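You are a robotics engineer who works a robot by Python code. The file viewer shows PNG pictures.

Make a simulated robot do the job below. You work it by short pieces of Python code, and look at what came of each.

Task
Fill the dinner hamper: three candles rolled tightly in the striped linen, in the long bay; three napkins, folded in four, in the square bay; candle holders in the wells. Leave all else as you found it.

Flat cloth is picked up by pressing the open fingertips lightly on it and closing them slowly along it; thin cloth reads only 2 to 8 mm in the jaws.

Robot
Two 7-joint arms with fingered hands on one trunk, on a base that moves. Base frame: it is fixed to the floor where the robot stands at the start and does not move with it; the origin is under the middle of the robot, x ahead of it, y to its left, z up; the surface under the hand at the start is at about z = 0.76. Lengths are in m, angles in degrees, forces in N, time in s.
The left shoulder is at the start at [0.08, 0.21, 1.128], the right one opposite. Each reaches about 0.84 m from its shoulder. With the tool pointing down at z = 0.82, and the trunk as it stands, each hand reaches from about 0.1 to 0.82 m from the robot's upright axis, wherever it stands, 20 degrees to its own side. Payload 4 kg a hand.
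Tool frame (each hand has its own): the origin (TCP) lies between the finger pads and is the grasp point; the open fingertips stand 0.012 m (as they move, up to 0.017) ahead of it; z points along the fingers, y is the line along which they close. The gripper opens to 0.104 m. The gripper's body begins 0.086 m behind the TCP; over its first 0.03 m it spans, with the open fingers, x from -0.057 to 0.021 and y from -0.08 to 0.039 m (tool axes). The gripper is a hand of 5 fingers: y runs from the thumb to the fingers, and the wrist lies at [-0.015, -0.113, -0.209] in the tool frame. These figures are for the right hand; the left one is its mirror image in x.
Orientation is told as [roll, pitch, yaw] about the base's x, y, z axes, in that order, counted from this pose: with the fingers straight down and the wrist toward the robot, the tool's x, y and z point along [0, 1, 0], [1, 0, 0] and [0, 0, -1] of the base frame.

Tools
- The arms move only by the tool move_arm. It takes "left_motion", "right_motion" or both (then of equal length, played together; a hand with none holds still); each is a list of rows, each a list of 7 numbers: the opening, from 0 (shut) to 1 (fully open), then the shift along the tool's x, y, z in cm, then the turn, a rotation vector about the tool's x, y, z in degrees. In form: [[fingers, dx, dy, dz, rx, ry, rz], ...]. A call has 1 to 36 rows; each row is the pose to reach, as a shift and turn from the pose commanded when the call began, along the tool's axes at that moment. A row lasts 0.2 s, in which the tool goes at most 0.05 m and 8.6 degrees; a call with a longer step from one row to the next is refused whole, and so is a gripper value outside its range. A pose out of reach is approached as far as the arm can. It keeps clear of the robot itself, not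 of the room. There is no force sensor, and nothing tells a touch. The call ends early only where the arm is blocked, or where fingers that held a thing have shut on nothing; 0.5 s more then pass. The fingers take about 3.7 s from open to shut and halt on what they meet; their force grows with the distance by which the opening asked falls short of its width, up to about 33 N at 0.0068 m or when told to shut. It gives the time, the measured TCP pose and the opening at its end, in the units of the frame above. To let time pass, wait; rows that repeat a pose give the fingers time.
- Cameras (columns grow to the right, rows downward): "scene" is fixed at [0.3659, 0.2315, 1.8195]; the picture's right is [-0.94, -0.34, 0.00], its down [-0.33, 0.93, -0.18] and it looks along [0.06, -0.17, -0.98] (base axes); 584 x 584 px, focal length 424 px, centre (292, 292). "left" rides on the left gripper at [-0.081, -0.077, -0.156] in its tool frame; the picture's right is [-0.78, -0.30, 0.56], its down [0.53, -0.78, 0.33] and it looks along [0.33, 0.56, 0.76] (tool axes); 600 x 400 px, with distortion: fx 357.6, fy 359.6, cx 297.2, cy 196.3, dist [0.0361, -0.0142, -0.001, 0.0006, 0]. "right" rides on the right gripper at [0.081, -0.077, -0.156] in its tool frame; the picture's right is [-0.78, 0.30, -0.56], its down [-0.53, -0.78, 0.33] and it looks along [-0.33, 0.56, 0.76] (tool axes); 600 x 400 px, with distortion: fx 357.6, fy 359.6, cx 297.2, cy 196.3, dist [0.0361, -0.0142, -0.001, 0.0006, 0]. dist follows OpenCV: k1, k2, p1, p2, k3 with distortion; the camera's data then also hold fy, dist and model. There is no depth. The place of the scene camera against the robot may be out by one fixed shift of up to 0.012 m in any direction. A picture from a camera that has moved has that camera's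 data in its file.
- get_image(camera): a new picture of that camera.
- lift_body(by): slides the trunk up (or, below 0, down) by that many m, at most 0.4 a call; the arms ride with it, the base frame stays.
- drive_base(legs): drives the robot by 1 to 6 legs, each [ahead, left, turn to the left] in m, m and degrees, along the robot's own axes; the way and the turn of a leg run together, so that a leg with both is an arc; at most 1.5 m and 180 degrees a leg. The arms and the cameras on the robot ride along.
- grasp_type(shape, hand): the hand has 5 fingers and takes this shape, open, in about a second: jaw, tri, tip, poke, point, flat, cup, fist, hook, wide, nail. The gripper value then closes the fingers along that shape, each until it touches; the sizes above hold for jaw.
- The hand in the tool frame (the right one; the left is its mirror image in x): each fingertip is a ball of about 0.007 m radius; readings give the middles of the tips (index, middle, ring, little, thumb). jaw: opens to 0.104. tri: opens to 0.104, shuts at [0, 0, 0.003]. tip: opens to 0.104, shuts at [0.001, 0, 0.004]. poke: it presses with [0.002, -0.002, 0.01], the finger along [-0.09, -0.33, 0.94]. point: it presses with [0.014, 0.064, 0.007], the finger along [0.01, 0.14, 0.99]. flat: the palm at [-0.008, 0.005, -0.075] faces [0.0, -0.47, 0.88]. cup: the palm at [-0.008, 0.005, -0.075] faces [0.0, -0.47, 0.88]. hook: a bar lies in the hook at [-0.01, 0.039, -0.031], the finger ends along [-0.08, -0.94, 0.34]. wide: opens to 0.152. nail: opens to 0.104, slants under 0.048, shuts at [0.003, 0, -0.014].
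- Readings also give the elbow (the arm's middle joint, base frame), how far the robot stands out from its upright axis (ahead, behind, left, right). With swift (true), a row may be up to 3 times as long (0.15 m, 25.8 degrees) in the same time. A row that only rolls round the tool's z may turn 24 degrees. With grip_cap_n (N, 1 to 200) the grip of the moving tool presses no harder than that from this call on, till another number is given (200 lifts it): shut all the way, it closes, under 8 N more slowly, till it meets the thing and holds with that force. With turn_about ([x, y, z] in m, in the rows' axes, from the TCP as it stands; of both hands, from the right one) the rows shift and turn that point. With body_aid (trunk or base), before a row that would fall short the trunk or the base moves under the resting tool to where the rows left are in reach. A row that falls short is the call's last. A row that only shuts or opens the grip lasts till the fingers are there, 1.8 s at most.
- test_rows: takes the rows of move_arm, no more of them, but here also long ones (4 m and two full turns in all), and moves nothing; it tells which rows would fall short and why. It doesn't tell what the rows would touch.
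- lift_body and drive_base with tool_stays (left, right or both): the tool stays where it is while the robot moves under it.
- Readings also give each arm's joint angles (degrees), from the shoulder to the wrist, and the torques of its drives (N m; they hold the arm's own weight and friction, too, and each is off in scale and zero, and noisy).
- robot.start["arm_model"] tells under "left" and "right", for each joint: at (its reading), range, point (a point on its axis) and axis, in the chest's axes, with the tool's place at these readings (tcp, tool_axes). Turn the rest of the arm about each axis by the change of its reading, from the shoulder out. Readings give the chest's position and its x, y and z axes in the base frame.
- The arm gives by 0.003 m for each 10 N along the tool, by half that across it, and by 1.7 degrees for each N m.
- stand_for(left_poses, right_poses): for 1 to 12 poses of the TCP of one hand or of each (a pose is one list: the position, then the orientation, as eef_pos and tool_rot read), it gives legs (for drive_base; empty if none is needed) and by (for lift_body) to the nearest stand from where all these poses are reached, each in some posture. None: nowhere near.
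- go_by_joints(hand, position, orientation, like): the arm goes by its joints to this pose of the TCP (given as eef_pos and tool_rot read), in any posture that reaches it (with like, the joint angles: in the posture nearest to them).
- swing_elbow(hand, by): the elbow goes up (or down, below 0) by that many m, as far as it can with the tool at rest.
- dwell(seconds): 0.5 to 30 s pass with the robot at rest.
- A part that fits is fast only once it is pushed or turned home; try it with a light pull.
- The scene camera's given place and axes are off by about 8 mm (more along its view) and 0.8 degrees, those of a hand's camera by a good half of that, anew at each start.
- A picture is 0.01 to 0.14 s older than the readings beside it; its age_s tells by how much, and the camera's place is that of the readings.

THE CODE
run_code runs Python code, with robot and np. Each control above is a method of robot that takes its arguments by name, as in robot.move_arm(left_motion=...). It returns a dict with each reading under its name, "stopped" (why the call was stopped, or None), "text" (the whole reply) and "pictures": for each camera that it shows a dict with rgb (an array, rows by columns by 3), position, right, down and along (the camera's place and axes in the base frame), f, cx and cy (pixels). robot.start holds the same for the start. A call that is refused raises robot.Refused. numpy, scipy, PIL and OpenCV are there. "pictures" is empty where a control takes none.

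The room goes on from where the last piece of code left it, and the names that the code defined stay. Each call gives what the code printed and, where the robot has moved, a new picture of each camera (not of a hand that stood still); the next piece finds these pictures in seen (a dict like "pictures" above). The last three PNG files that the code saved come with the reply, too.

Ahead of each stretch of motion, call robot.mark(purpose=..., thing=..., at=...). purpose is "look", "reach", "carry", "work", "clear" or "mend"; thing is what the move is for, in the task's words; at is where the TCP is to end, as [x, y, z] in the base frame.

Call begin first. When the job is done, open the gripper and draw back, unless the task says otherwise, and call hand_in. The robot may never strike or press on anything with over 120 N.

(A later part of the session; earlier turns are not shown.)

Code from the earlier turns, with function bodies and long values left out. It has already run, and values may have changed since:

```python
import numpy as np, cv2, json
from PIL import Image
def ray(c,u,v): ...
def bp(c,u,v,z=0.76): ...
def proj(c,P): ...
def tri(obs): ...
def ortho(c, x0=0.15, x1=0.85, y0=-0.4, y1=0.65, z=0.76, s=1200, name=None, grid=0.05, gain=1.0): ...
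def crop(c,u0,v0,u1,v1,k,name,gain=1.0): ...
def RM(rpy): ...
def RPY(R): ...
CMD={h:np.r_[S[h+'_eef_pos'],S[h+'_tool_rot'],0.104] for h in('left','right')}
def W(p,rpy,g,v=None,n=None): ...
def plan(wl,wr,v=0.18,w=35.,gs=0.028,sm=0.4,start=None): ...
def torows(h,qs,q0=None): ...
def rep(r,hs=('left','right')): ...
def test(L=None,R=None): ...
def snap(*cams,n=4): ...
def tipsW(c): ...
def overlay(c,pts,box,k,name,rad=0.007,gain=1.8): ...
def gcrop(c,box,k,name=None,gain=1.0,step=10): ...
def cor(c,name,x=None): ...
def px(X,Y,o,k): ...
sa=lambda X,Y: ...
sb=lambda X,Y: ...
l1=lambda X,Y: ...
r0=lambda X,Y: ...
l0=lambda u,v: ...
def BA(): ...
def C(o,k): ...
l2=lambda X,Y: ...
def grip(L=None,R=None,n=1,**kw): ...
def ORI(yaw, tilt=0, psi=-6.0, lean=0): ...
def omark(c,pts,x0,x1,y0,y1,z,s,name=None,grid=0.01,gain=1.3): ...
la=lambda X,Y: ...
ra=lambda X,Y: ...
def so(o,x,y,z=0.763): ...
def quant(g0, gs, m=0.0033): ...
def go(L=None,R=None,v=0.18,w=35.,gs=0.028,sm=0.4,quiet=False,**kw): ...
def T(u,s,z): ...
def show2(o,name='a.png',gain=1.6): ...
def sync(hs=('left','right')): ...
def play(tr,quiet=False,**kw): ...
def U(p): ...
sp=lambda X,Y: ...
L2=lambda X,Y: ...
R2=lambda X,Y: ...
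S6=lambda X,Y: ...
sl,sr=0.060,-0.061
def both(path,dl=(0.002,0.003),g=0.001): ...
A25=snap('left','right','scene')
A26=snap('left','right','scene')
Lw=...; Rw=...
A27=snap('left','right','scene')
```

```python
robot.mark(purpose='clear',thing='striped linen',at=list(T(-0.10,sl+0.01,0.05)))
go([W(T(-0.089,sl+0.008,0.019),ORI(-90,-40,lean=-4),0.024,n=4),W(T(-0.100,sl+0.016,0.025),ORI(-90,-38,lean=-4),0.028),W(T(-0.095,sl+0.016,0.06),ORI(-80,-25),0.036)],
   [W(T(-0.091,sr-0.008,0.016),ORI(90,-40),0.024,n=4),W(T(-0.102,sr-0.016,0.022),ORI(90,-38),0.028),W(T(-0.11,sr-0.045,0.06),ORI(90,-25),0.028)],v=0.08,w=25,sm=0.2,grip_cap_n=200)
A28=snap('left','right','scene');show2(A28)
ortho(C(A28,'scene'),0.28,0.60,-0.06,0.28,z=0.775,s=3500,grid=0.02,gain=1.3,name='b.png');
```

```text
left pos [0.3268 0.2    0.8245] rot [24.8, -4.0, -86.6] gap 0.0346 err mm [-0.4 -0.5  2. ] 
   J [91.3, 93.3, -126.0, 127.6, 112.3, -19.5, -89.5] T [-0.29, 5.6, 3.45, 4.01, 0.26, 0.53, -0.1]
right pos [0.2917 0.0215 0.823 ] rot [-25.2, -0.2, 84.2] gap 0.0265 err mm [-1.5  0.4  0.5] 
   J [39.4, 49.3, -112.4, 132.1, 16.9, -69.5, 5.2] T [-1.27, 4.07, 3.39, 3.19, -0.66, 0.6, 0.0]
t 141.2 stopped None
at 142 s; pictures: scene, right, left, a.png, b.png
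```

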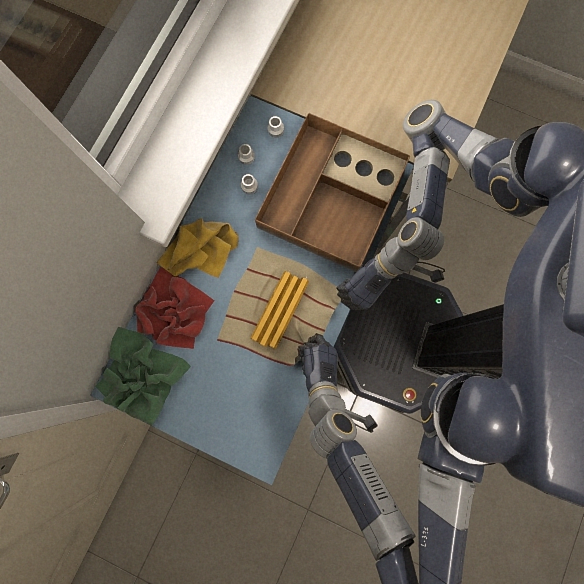

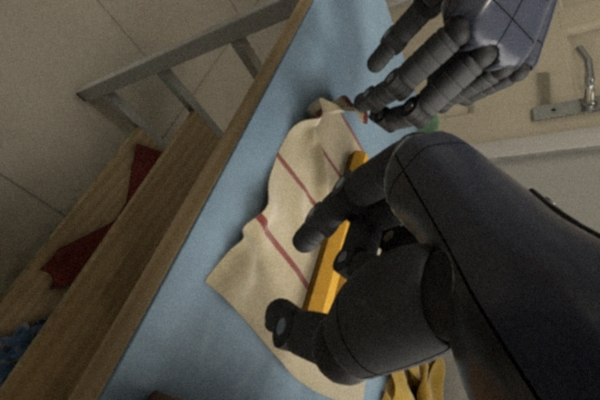

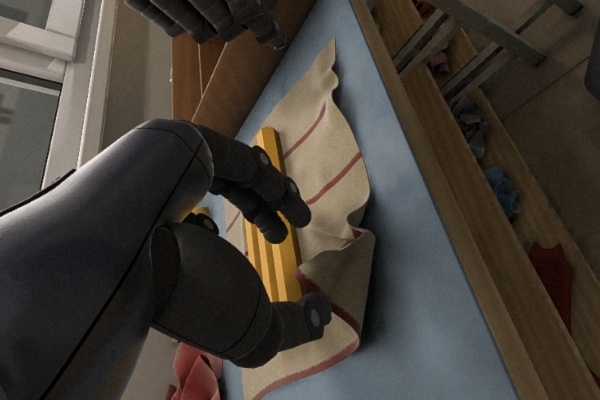

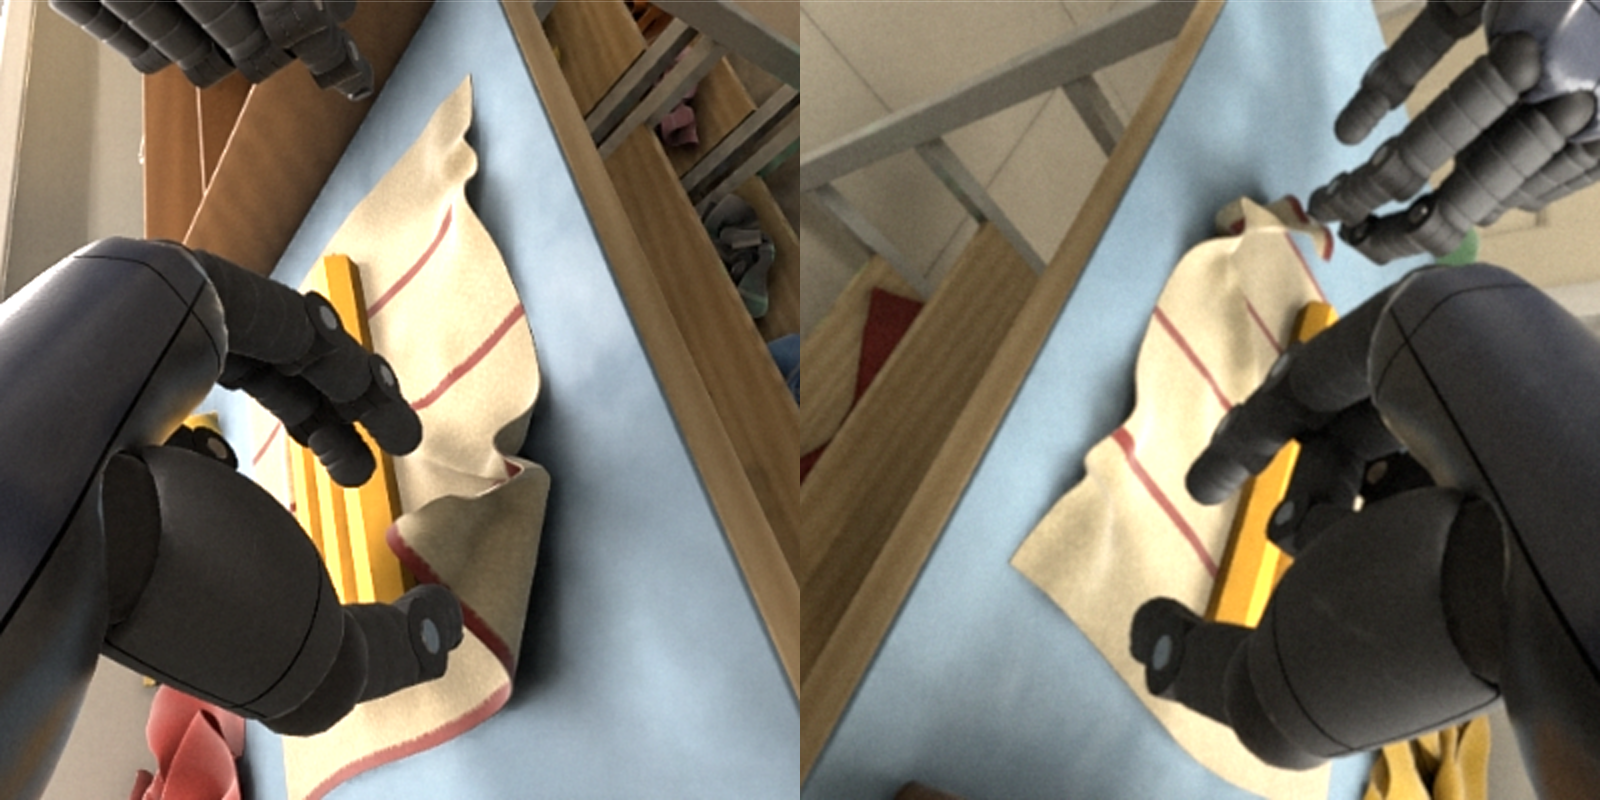

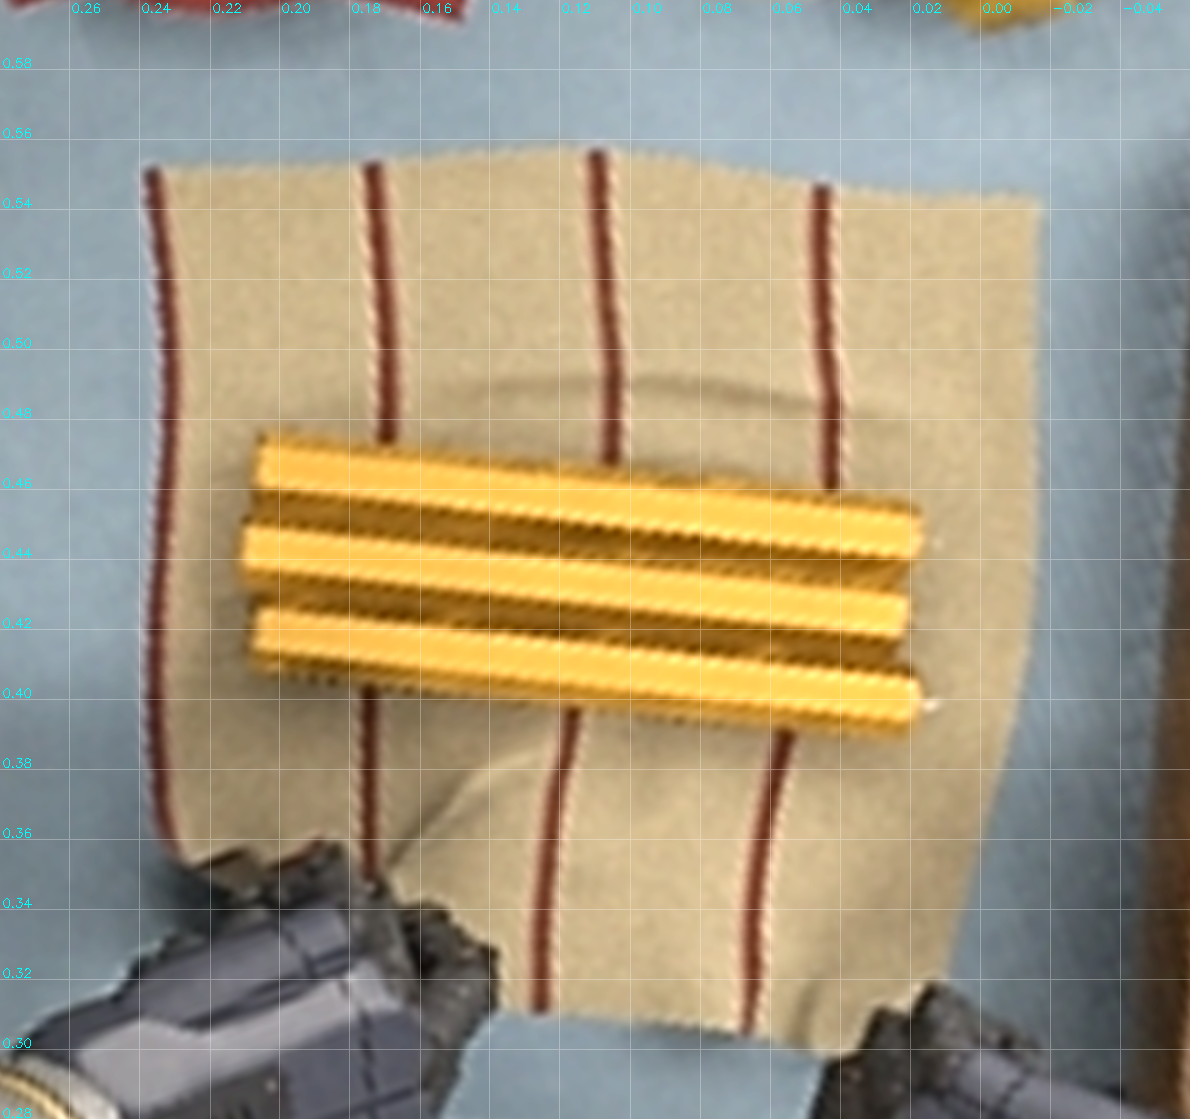

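```python
robot.mark(purpose='reach',thing='far candle',at=list(T(0.060,0,0.016)))
o=ORI(0,14)
go([W(T(-0.03,0.05,0.085),ORI(-45,-5),0.036),W(T(0.053,0.002,0.062),o,0.036),W(T(0.0565,0.001,0.04),o,0.036,v=0.06),W(T(0.0565,0.001,0.0225),o,0.036,v=0.03),W(T(0.0715,0.001,0.0228),o,0.036,v=0.025)],w=40,sm=0.2)
A29=snap('left','scene')
c=C(A29,'left');print([U(p) for p in tipsW(A29['left'])[[0,1,4]]])
ortho(c,0.38,0.53,-0.02,0.26,z=0.7825,s=4000,name='a.png',grid=0.01,gain=1.4);
```

```text
left pos [0.4845 0.1081 0.7862] rot [0.2, 14.3, -5.9] gap 0.0346 err mm [-0.4 -0.4  0.9] 
   J [37.3, 71.1, -96.1, 96.1, 51.1, -73.6, 58.0] T [-0.46, 9.07, 5.83, 3.46, -0.34, 0.32, -0.07]
t 146.7 stopped None
[array([ 0.0953, -0.008 ,  0.0134]), array([0.0949, 0.0097, 0.0137]), array([ 0.0454, -0.0002,  0.0271])]
at 147 s; pictures: scene, left, a.png
```

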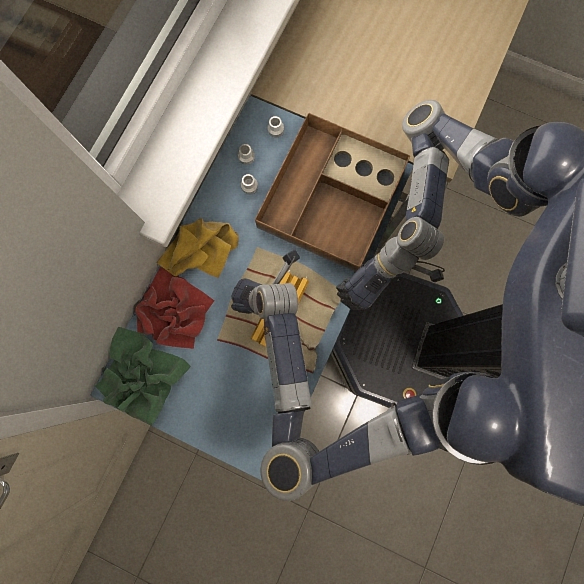

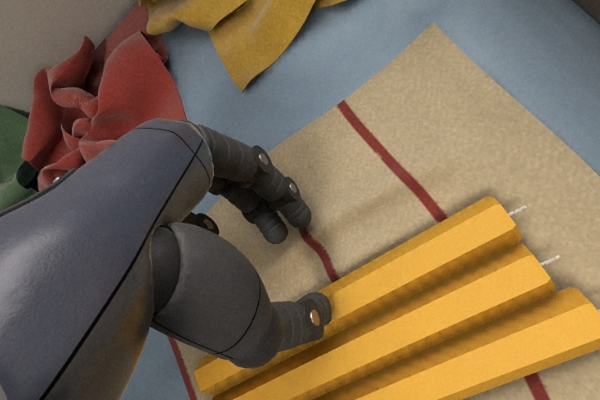

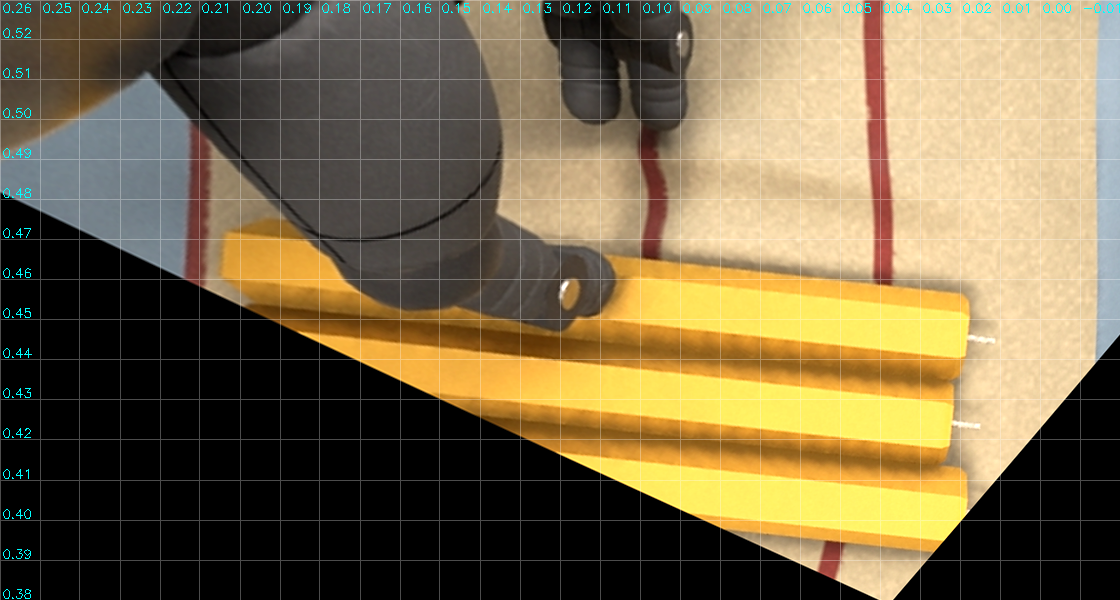

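```python
robot.mark(purpose='mend',thing='far candle',at=list(T(0.072,0,0.019)))
o=ORI(0,11)
go([W(T(0.064,0.001,0.0265),o,0.036,v=0.04),W(T(0.0568,0.001,0.0245),o,0.036,v=0.04),W(T(0.0568,0.001,0.0198),o,0.036,v=0.02),W(T(0.0735,0.001,0.0198),o,0.036,v=0.025)],sm=0.2)
A29=snap('left','scene')
c=C(A29,'left');print([U(p) for p in tipsW(A29['left'])[[0,1,4]]])
ortho(c,0.38,0.53,-0.02,0.26,z=0.782,s=4000,name='a.png',grid=0.01,gain=1.4);
```

```text
left pos [0.4866 0.1081 0.7835] rot [0.1, 11.1, -5.9] gap 0.0351 err mm [-0.3 -0.2  1.2] 
   J [38.6, 70.3, -97.7, 98.0, 46.9, -71.6, 60.2] T [-0.57, 8.8, 5.03, 3.52, -0.51, 0.38, -0.09]
t 148.8 stopped None
[array([ 0.0979, -0.0078,  0.0121]), array([0.0975, 0.0099, 0.0123]), array([0.0473, 0.    , 0.0229])]
at 149 s; pictures: scene, left, a.png
```

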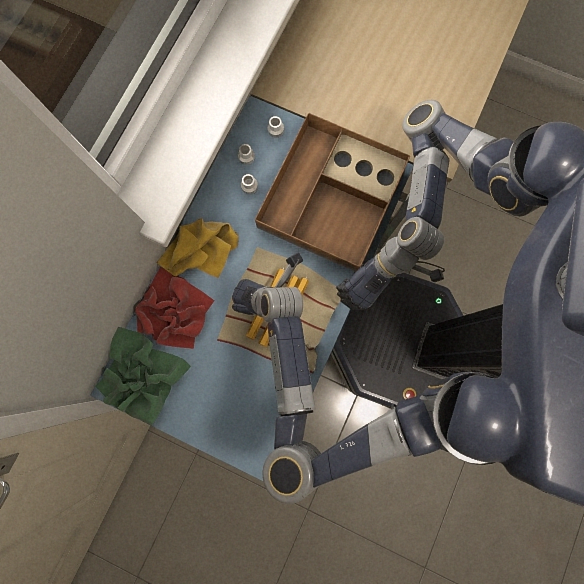

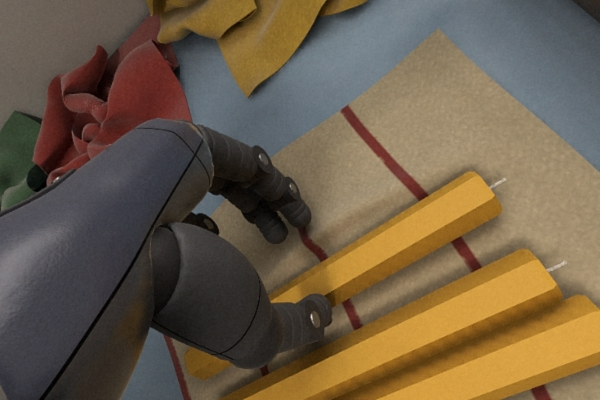

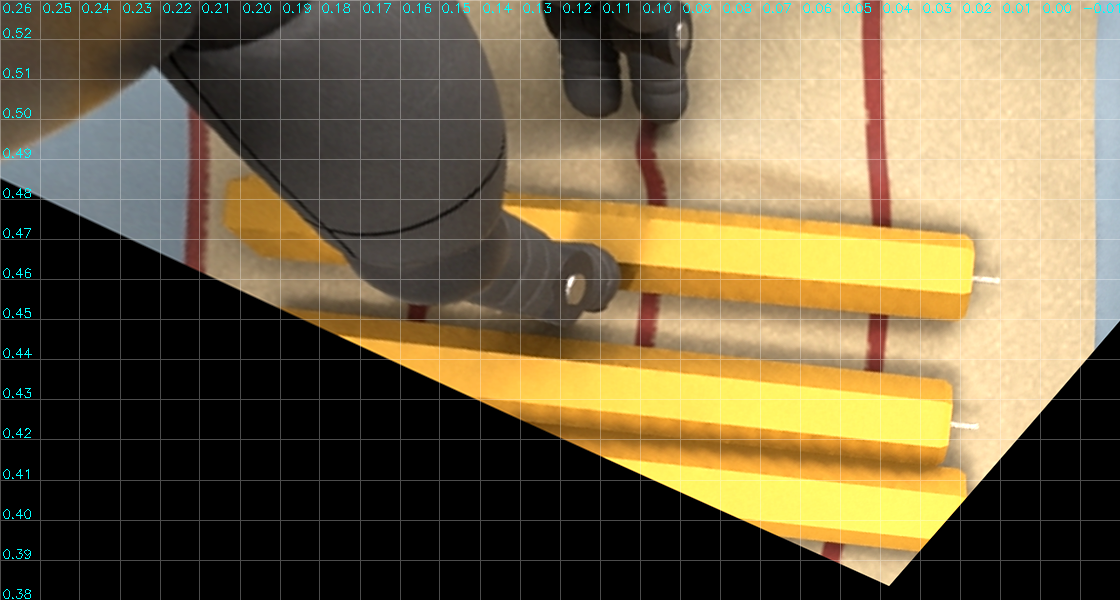

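```python
robot.mark(purpose='reach',thing='far candle',at=list(T(0.059,0,0.016)))
o=ORI(1,15)
go([W(T(0.0645,0.0,0.0205),o,0.031,n=2),W(T(0.0605,0.0,0.0158),o,0.026,n=2)],sm=0.2)
grip(L=0.008,grip_cap_n=15)
robot.mark(purpose='carry',thing='far candle',at=list(T(0.007,0,0.034)))
go([W(T(0.0605,0,0.048),ORI(1,12),0.008,v=0.06),W(T(0.012,0,0.058),ORI(0,0),0.008,v=0.08),W(T(0.008,0,0.046),ORI(0,0),0.008,v=0.05)])
A30=snap('left','right','scene')
c=C(A30,'left');print([U(p) for p in tipsW(A30['left'])[[0,1,4]]])
ortho(c,0.36,0.48,-0.02,0.26,z=0.806,s=4000,name='a.png',grid=0.01,gain=1.4);
gcrop(A30['left'],(380,80,560,260),5,'b.png',1.5,500);
```

```text
left pos [0.4741 0.1083 0.7793] rot [0.3, 14.8, -4.6] gap 0.0252 err mm [ 0.2 -0.4  1. ] 
   J [37.9, 70.0, -97.3, 97.5, 49.7, -74.3, 60.3] T [-0.97, 8.48, 5.36, 3.95, -0.55, 0.28, 0.0]
t 150.3 stopped None
left pos [0.4745 0.1078 0.7808] rot [0.3, 14.7, -4.7] gap 0.0148 err mm [ 0.6 -0.9  2.5] 
   J [37.8, 70.1, -97.1, 97.5, 49.7, -74.4, 60.3] T [-0.49, 8.6, 4.37, 3.47, -0.21, 0.1, -0.12]
t 151.6 stopped None
left tips [[-0.0075, 0.0128, 0.0031], [0.0085, 0.0145, 0.0033], [0.0247, -0.0073, -0.061], [0.0366, -0.0075, -0.0661], [0.0003, -0.0143, 0.0026]]
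STOPPED time_s: 153.4
left_eef_pos: [0.4389, 0.112, 0.8188]
left_tool_rot: [0.4, 3.5, -5.3]
left_finger_gap: 0.0091
left_shape: tri
left_fingertips: [[-0.0081, 0.0109, 0.0042], [0.0086, 0.011, 0.0046], [0.0247, -0.0069, -0.0558], [0.037, -0.0074, -0.0614], [-0.0003, -0.0108, 0.0023]]
left_joint angles: [45.3, 70.7, -100.5, 116.0, 36.5, -77.5, 70.8]
left_joint torques: [-1.0, 7.05, 4.58, 4.28, -0.65, 0.16, -0.03]
left_elbow: [0.266, 0.426, 1.031]
right_eef_pos: [0.2925, 0.0211, 0.823]
right_tool_rot: [-25.2, -0.3, 84.2]
right_finger_gap: 0.0265
right_shape: tip
right_fingertips: [[-0.0002, 0.0214, 0.004], [-0.0088, -0.0044, -0.047], [-0.0248, -0.0069, -0.056], [-0.0363, -0.0085, -0.0613], [-0.0003, -0.022, 0.0031]]
right_joint angles: [39.2, 49.4, -112.0, 132.2, 17.1, -69.7, 5.2]
right_joint torques: [-0.39, 4.52, 3.46, 3.39, -0.52, 0.71, -0.04]
right_elbow: [0.248, -0.371, 0.937]
left joints allow a turn about the tool's z of: [220.0, -110.0]
trunk travel left (down, up): [-0.502, 0.338]
robot x, y, heading: [0.0015, 0.0015, -0.1]
stands out: [0.49, 0.27, 0.49, 0.44]
chest position: [0.0022, 0.0004, 1.1267]
chest axes: [[1.0, 0.0, -0.0019], [0.0, 1.0, -0.0004], [0.0019, 0.0004, 1.0]]
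stopped in row 7 (left hand): the held thing left the tool; the commanded pose is now the measured one
left pos [0.4389 0.112  0.8188] rot [0.4, 3.5, -5.3] gap 0.0091 err mm [17.2 -2.2 10.3] 
   J [45.3, 70.7, -100.5, 116.0, 36.5, -77.5, 70.8] T [-1.0, 7.05, 4.58, 4.28, -0.65, 0.16, -0.03]
t 153.4 stopped stopped in row 7 (left hand): the held thing left the tool; the commanded pose is now the measured one
[array([ 0.0361, -0.0083,  0.0514]), array([0.036 , 0.0084, 0.0511]), array([ 0.0145, -0.0008,  0.0547])]
at 153 s; pictures: scene, left, a.png, b.png
```

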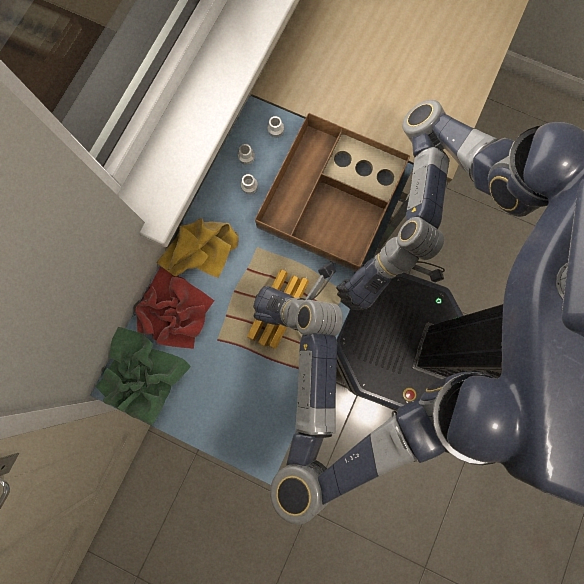

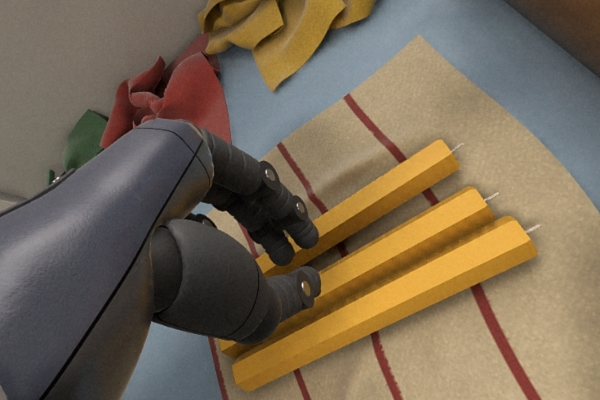

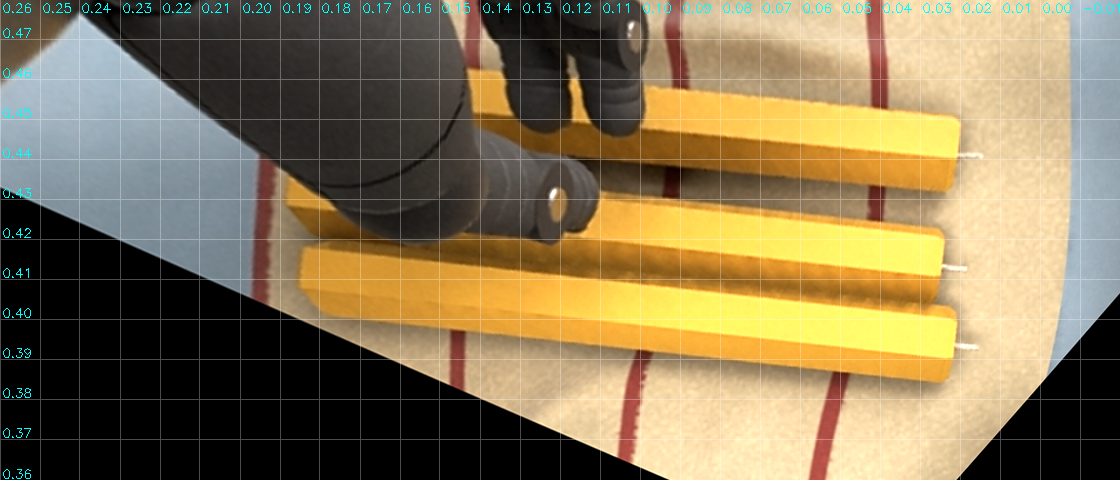

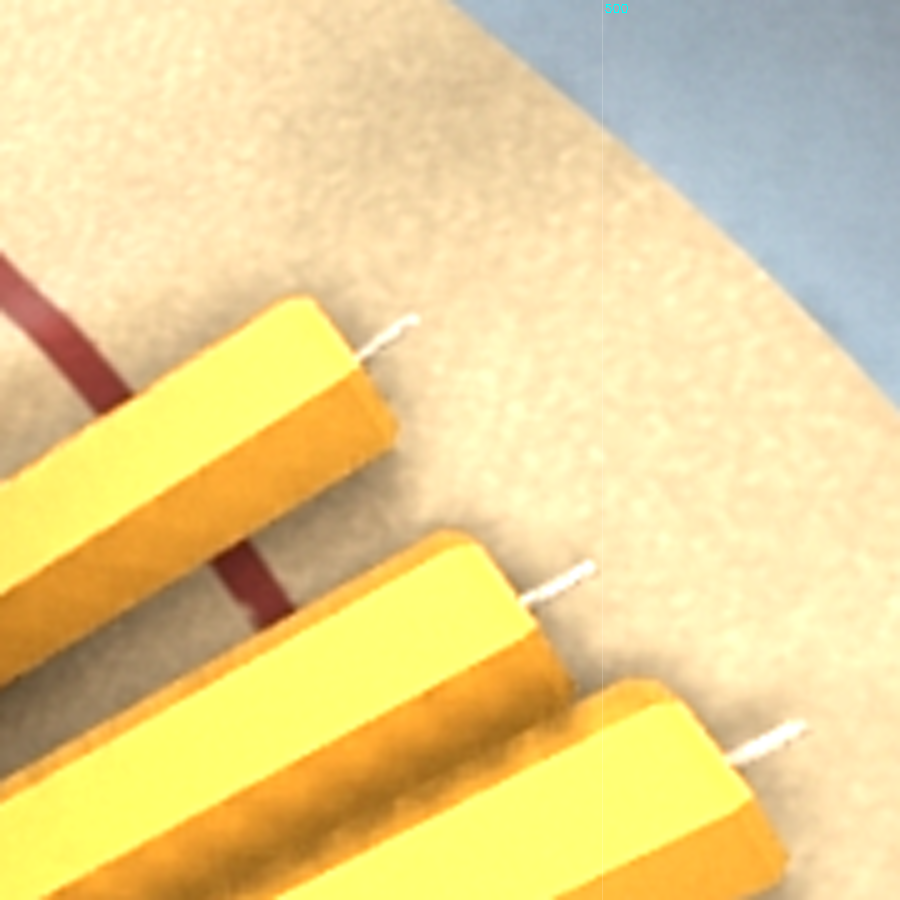

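```python
ortho(c,0.38,0.50,-0.02,0.26,z=0.782,s=4000,name='a.png',grid=0.01,gain=1.4);
for X,Y in((417,318),(596,567),(803,722)): print(U(bp(c,*px(X,Y,(380,80),5),0.7718)))
```

```text
[ 0.0535 -0.1004  0.0093]
[ 0.019  -0.0993  0.0093]
[-0.0035 -0.1052  0.0093]
at 153 s; pictures: a.png
```

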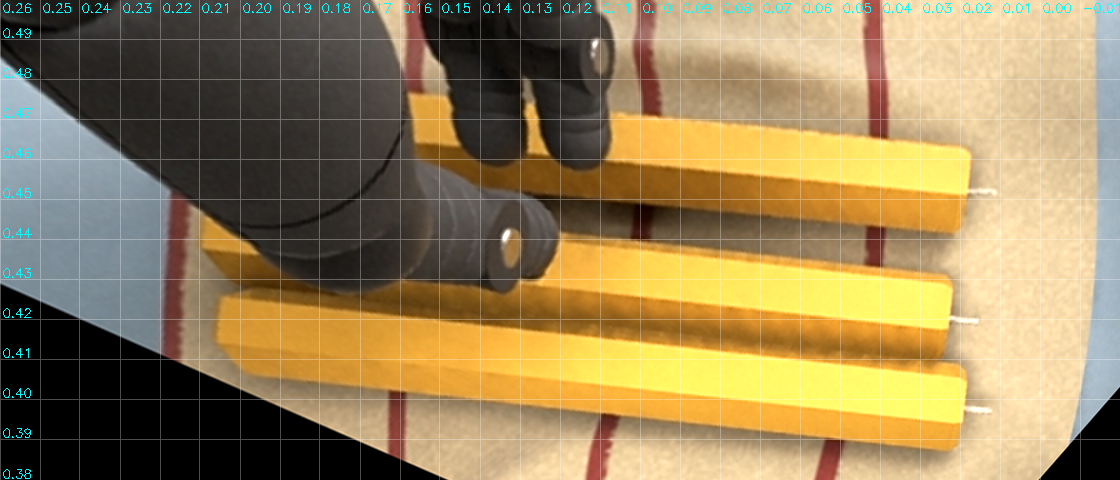

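```python
robot.mark(purpose='mend',thing='far candle',at=list(T(0.066,0,0.011)))
CMD['left'][6]=0.009
o=ORI(0.5,0)
go([W(T(0.0605,0,0.045),o,0.034,v=0.06),W(T(0.0612,0,0.0205),o,0.034,v=0.04),W(T(0.075,0,0.0205),o,0.034,v=0.025),W(T(0.068,0,0.0195),o,0.034,v=0.03),W(T(0.068,0,0.0105),o,0.034,v=0.03)],sm=0.2,grip_cap_n=200)
A31=snap('left')
c=C(A31,'left');print([U(p) for p in tipsW(A31['left'])[[0,1,4]]])
ortho(c,0.40,0.52,-0.02,0.26,z=0.782,s=4000,name='a.png',grid=0.01,gain=1.4);
```

```text
left pos [0.4818 0.1079 0.7728] rot [0.2, 0.0, -5.6] gap 0.0325 err mm [ 0.5  0.  -0.2] 
   J [43.7, 65.6, -104.7, 105.5, 27.6, -67.9, 69.9] T [-0.31, 7.99, 5.15, 4.5, -0.63, 0.32, -0.09]
t 156.6 stopped None
[array([ 0.0926, -0.0089,  0.0061]), array([0.0918, 0.0089, 0.0064]), array([ 0.0433, -0.0001,  0.0078])]
at 157 s; pictures: scene, left, a.png
```

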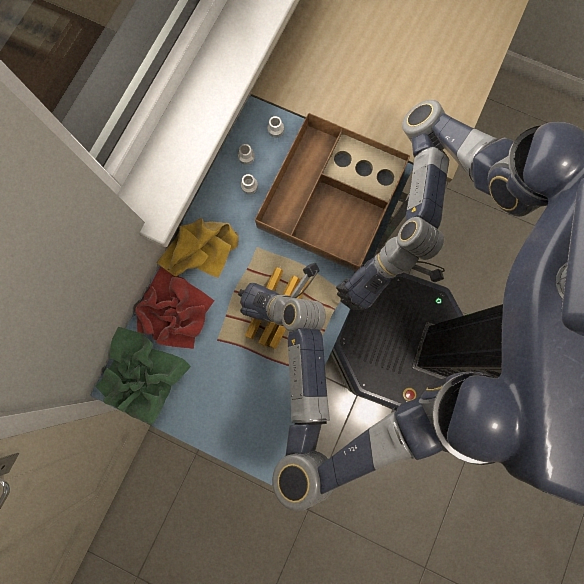

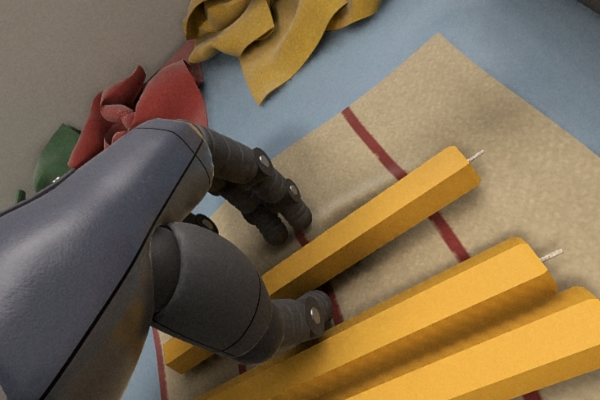

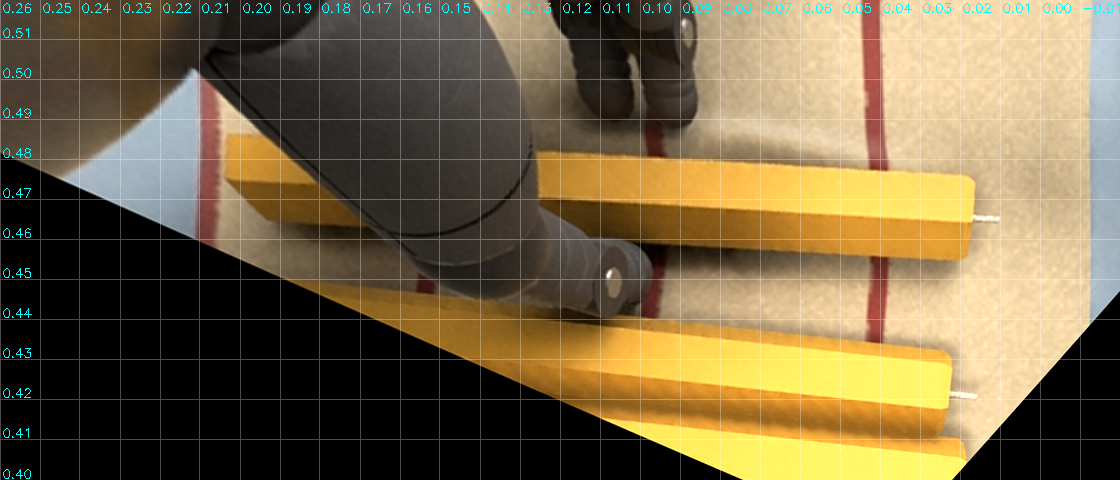

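```python
CMD['left'][:3]+=np.array([0.001,0.0004,-0.001])
o=ORI(2,0)
go([W(T(0.0635,0,0.0108),o,0.024,n=2)],sm=0.2,quiet=True)
r=grip(L=0.008,grip_cap_n=15)
if r['left_finger_gap']>0.0165:
    robot.mark(purpose='carry',thing='far candle',at=list(T(0.0075,0,0.034)))
    go([W(T(0.0635,0,0.046),ORI(1,0),0.008,v=0.06),W(T(0.012,0,0.056),ORI(-1,0),0.008,v=0.08),W(T(0.008,0,0.045),ORI(-1,0),0.008,v=0.05)])
    A30=snap('left','right','scene')
    c=C(A30,'left');print([U(p) for p in tipsW(A30['left'])[[0,1,4]]])
    ortho(c,0.36,0.48,-0.02,0.26,z=0.805,s=4000,name='a.png',grid=0.01,gain=1.4);
    gcrop(A30['left'],(380,80,560,260),5,'b.png',1.3,500);
```

```text
left pos [0.4759 0.1083 0.7743] rot [0.2, 0.1, -4.0] gap 0.02 err mm [-1.  -0.1  1. ] 
   J [43.9, 65.0, -104.7, 106.8, 26.7, -70.0, 71.6] T [-0.57, 7.73, 5.06, 4.91, -0.53, 0.31, -0.06]
t 158.4 stopped None
left tips [[-0.0086, 0.0165, 0.0041], [0.0094, 0.0167, 0.003], [0.0245, -0.0064, -0.0638], [0.0368, -0.0056, -0.0708], [-0.0001, -0.0144, 0.002]]
left pos [0.4204 0.1136 0.8085] rot [0.0, 0.1, -6.9] gap 0.0187 err mm [-1.3 -0.6  1. ] 
   J [49.8, 67.9, -106.6, 120.8, 27.5, -75.3, 73.2] T [-0.25, 6.54, 4.79, 4.45, -0.68, 0.37, -0.12]
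t 160.7 stopped None
[array([ 0.0226, -0.0102,  0.0425]), array([0.023 , 0.0071, 0.0432]), array([-0.0076, -0.0006,  0.044 ])]
at 161 s; pictures: scene, left, a.png, b.png
```

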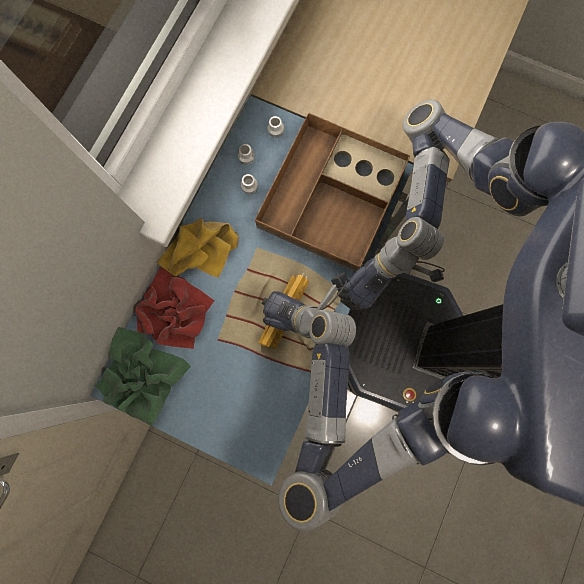

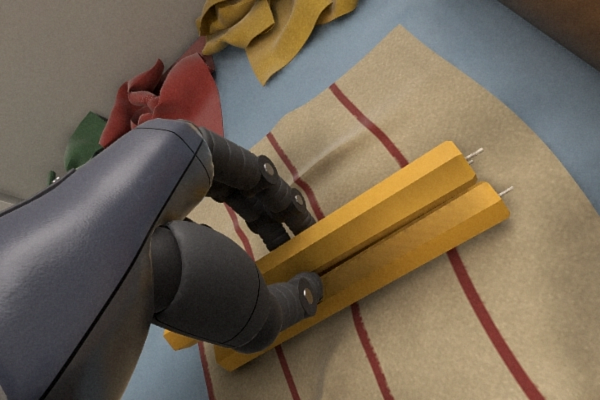

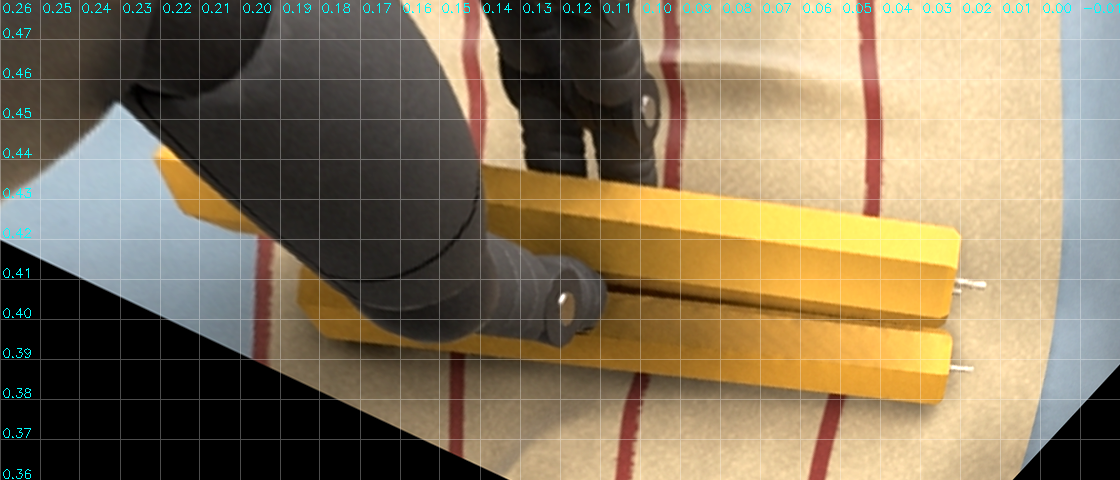

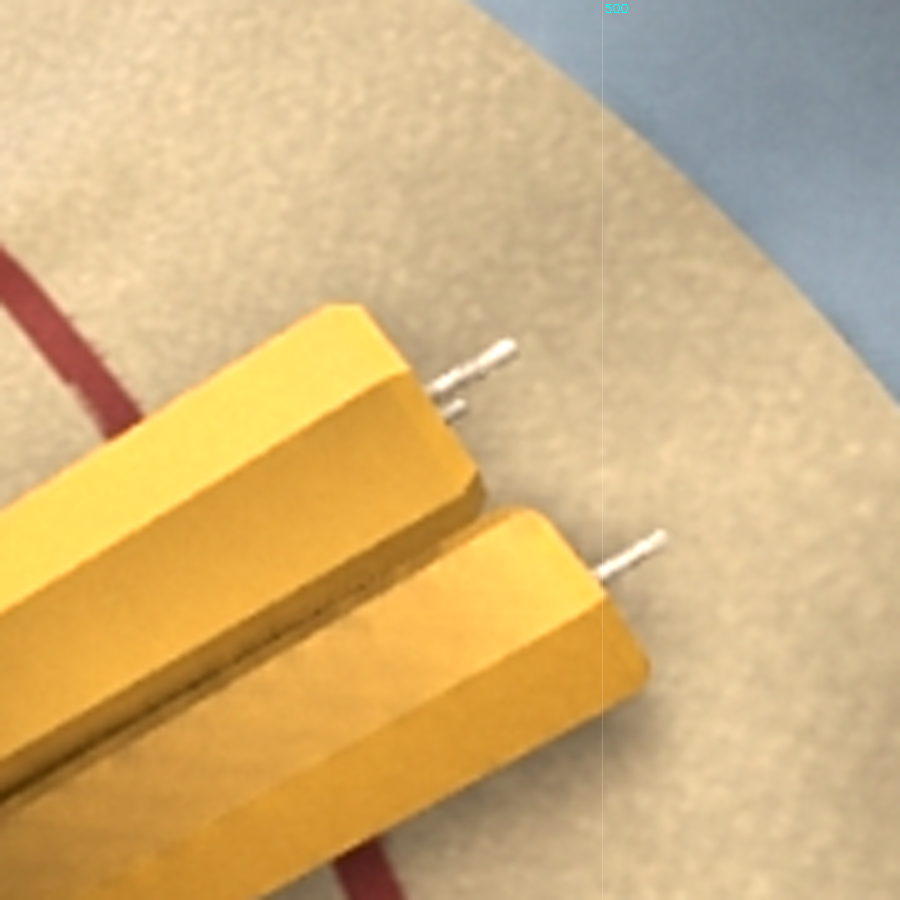

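```python
o=ORI(0.8,5)
go([W(T(0.0085,0.001,0.038),o,0.008,v=0.04),W(T(0.0085,0.001,0.0305),o,0.008,v=0.02)],sm=0.2)
robot.mark(purpose='clear',thing='far candle',at=list(T(-0.02,0.03,0.08)))
grip(L=0.028,grip_cap_n=200,quiet=True)
go([W(T(0.0085,0.002,0.06),ORI(-3,3),0.032,v=0.06),W(T(-0.02,0.04,0.085),ORI(-35,0),0.032)],w=40)
A32=snap('left','right','scene');show2(A32)
ortho(C(A32,'scene'),0.28,0.60,-0.06,0.28,z=0.775,s=3500,grid=0.02,gain=1.3,name='b.png');
```

```text
left pos [0.421  0.1143 0.7941] rot [0.2, 5.0, -5.5] gap 0.0187 err mm [-1.3 -0.8  1.1] 
   J [47.6, 67.4, -105.1, 116.7, 32.7, -76.2, 71.5] T [-0.29, 6.62, 4.68, 4.11, -0.64, 0.32, -0.02]
t 161.9 stopped None
left tips [[-0.0094, 0.0209, 0.0041], [0.008, 0.0199, 0.0041], [0.0254, -0.0045, -0.066], [0.0367, -0.0048, -0.0704], [-0.0003, -0.0188, 0.0015]]
left pos [0.3977 0.157  0.8486] rot [0.1, 0.1, -41.0] gap 0.0307 err mm [-0.3  0.1  1.1] 
   J [69.1, 85.4, -105.6, 122.9, 64.8, -44.2, 20.8] T [-0.77, 6.39, 4.88, 2.73, -0.24, 0.73, -0.01]
t 165.3 stopped None
at 165 s; pictures: scene, left, a.png, b.png
```

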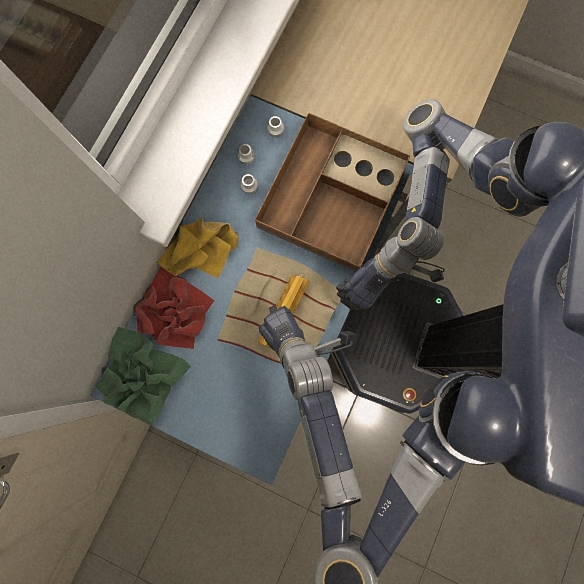

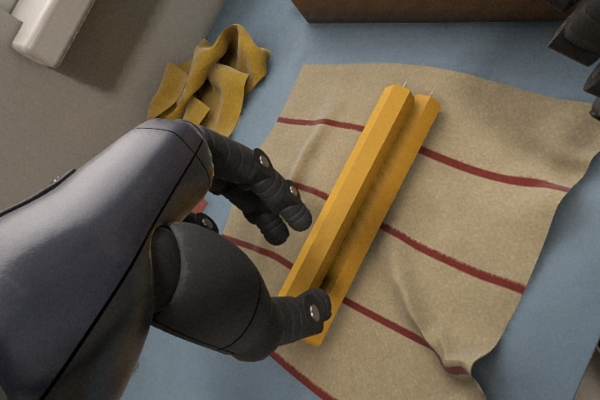

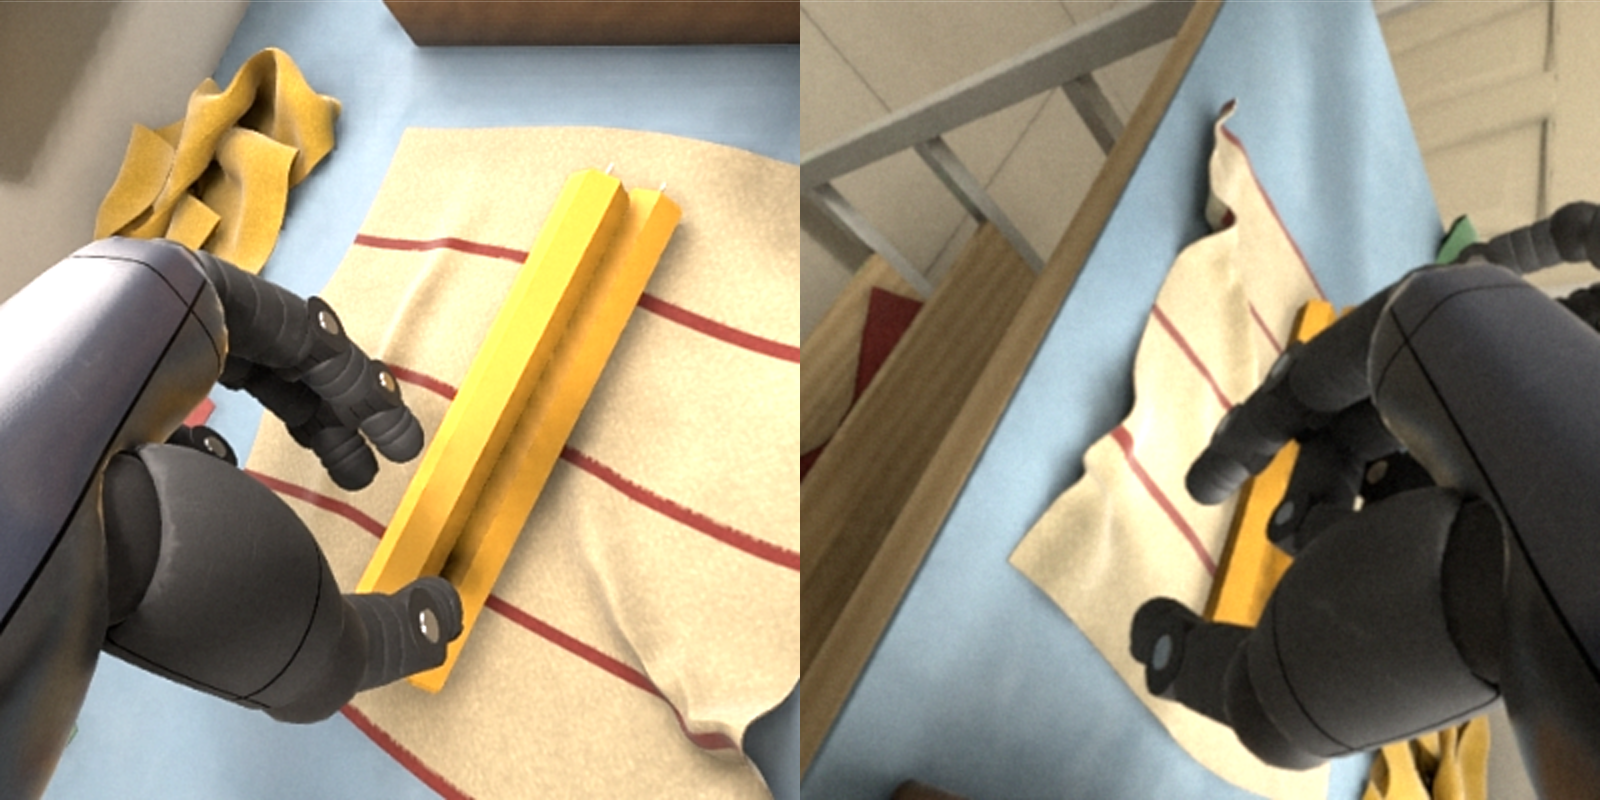

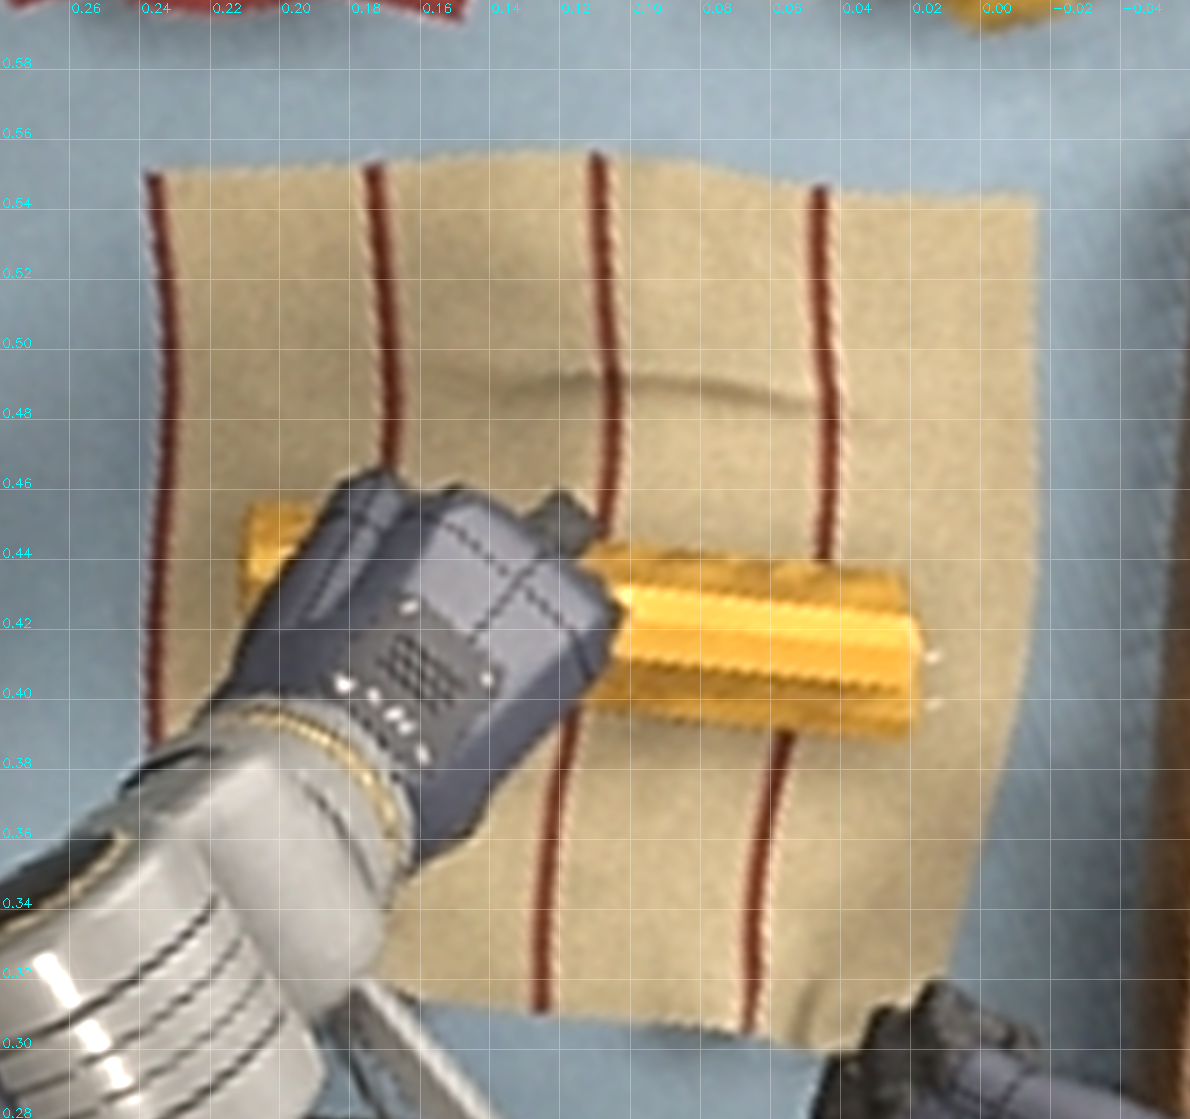

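```python
robot.mark(purpose='reach',thing='striped linen',at=list(T(-0.098,0.085,0.008)))
go([W(T(-0.095,0.085,0.08),ORI(-85,0),0.028),W(T(-0.098,0.088,0.06),ORI(-90,0,lean=-3),0.028,v=0.1)],[W(T(-0.105,-0.098,0.05),ORI(90,-20),0.028),W(T(-0.10,-0.09,0.04),ORI(90,-15,lean=3),0.028,v=0.1)],w=40)
A33=snap('left','right','scene');show2(A33)
Image.fromarray(np.vstack([ortho(C(A33,h),0.27,0.40,-0.03,0.28,z=0.763,s=4000,grid=0.01,gain=1.6) for h in('left','right')])).save('b.png')
```

```text
left pos [0.3246 0.2123 0.8237] rot [-0.1, -3.2, -96.2] gap 0.0268 err mm [-0.8 -0.5  1.2] 
   J [80.5, 79.8, -105.5, 109.3, 114.9, -65.4, -77.3] T [-0.9, 7.47, 4.65, 3.94, 0.73, 0.26, 0.01]
right pos [0.305  0.036  0.8025] rot [-15.2, -2.8, 84.6] gap 0.0265 err mm [0.2 0.1 0. ] 
   J [40.7, 50.5, -107.4, 124.0, 33.1, -59.8, -0.5] T [-0.48, 4.89, 3.71, 3.67, -0.2, 0.8, -0.07]
t 167.8 stopped None
at 168 s; pictures: scene, right, left, a.png, b.png
```

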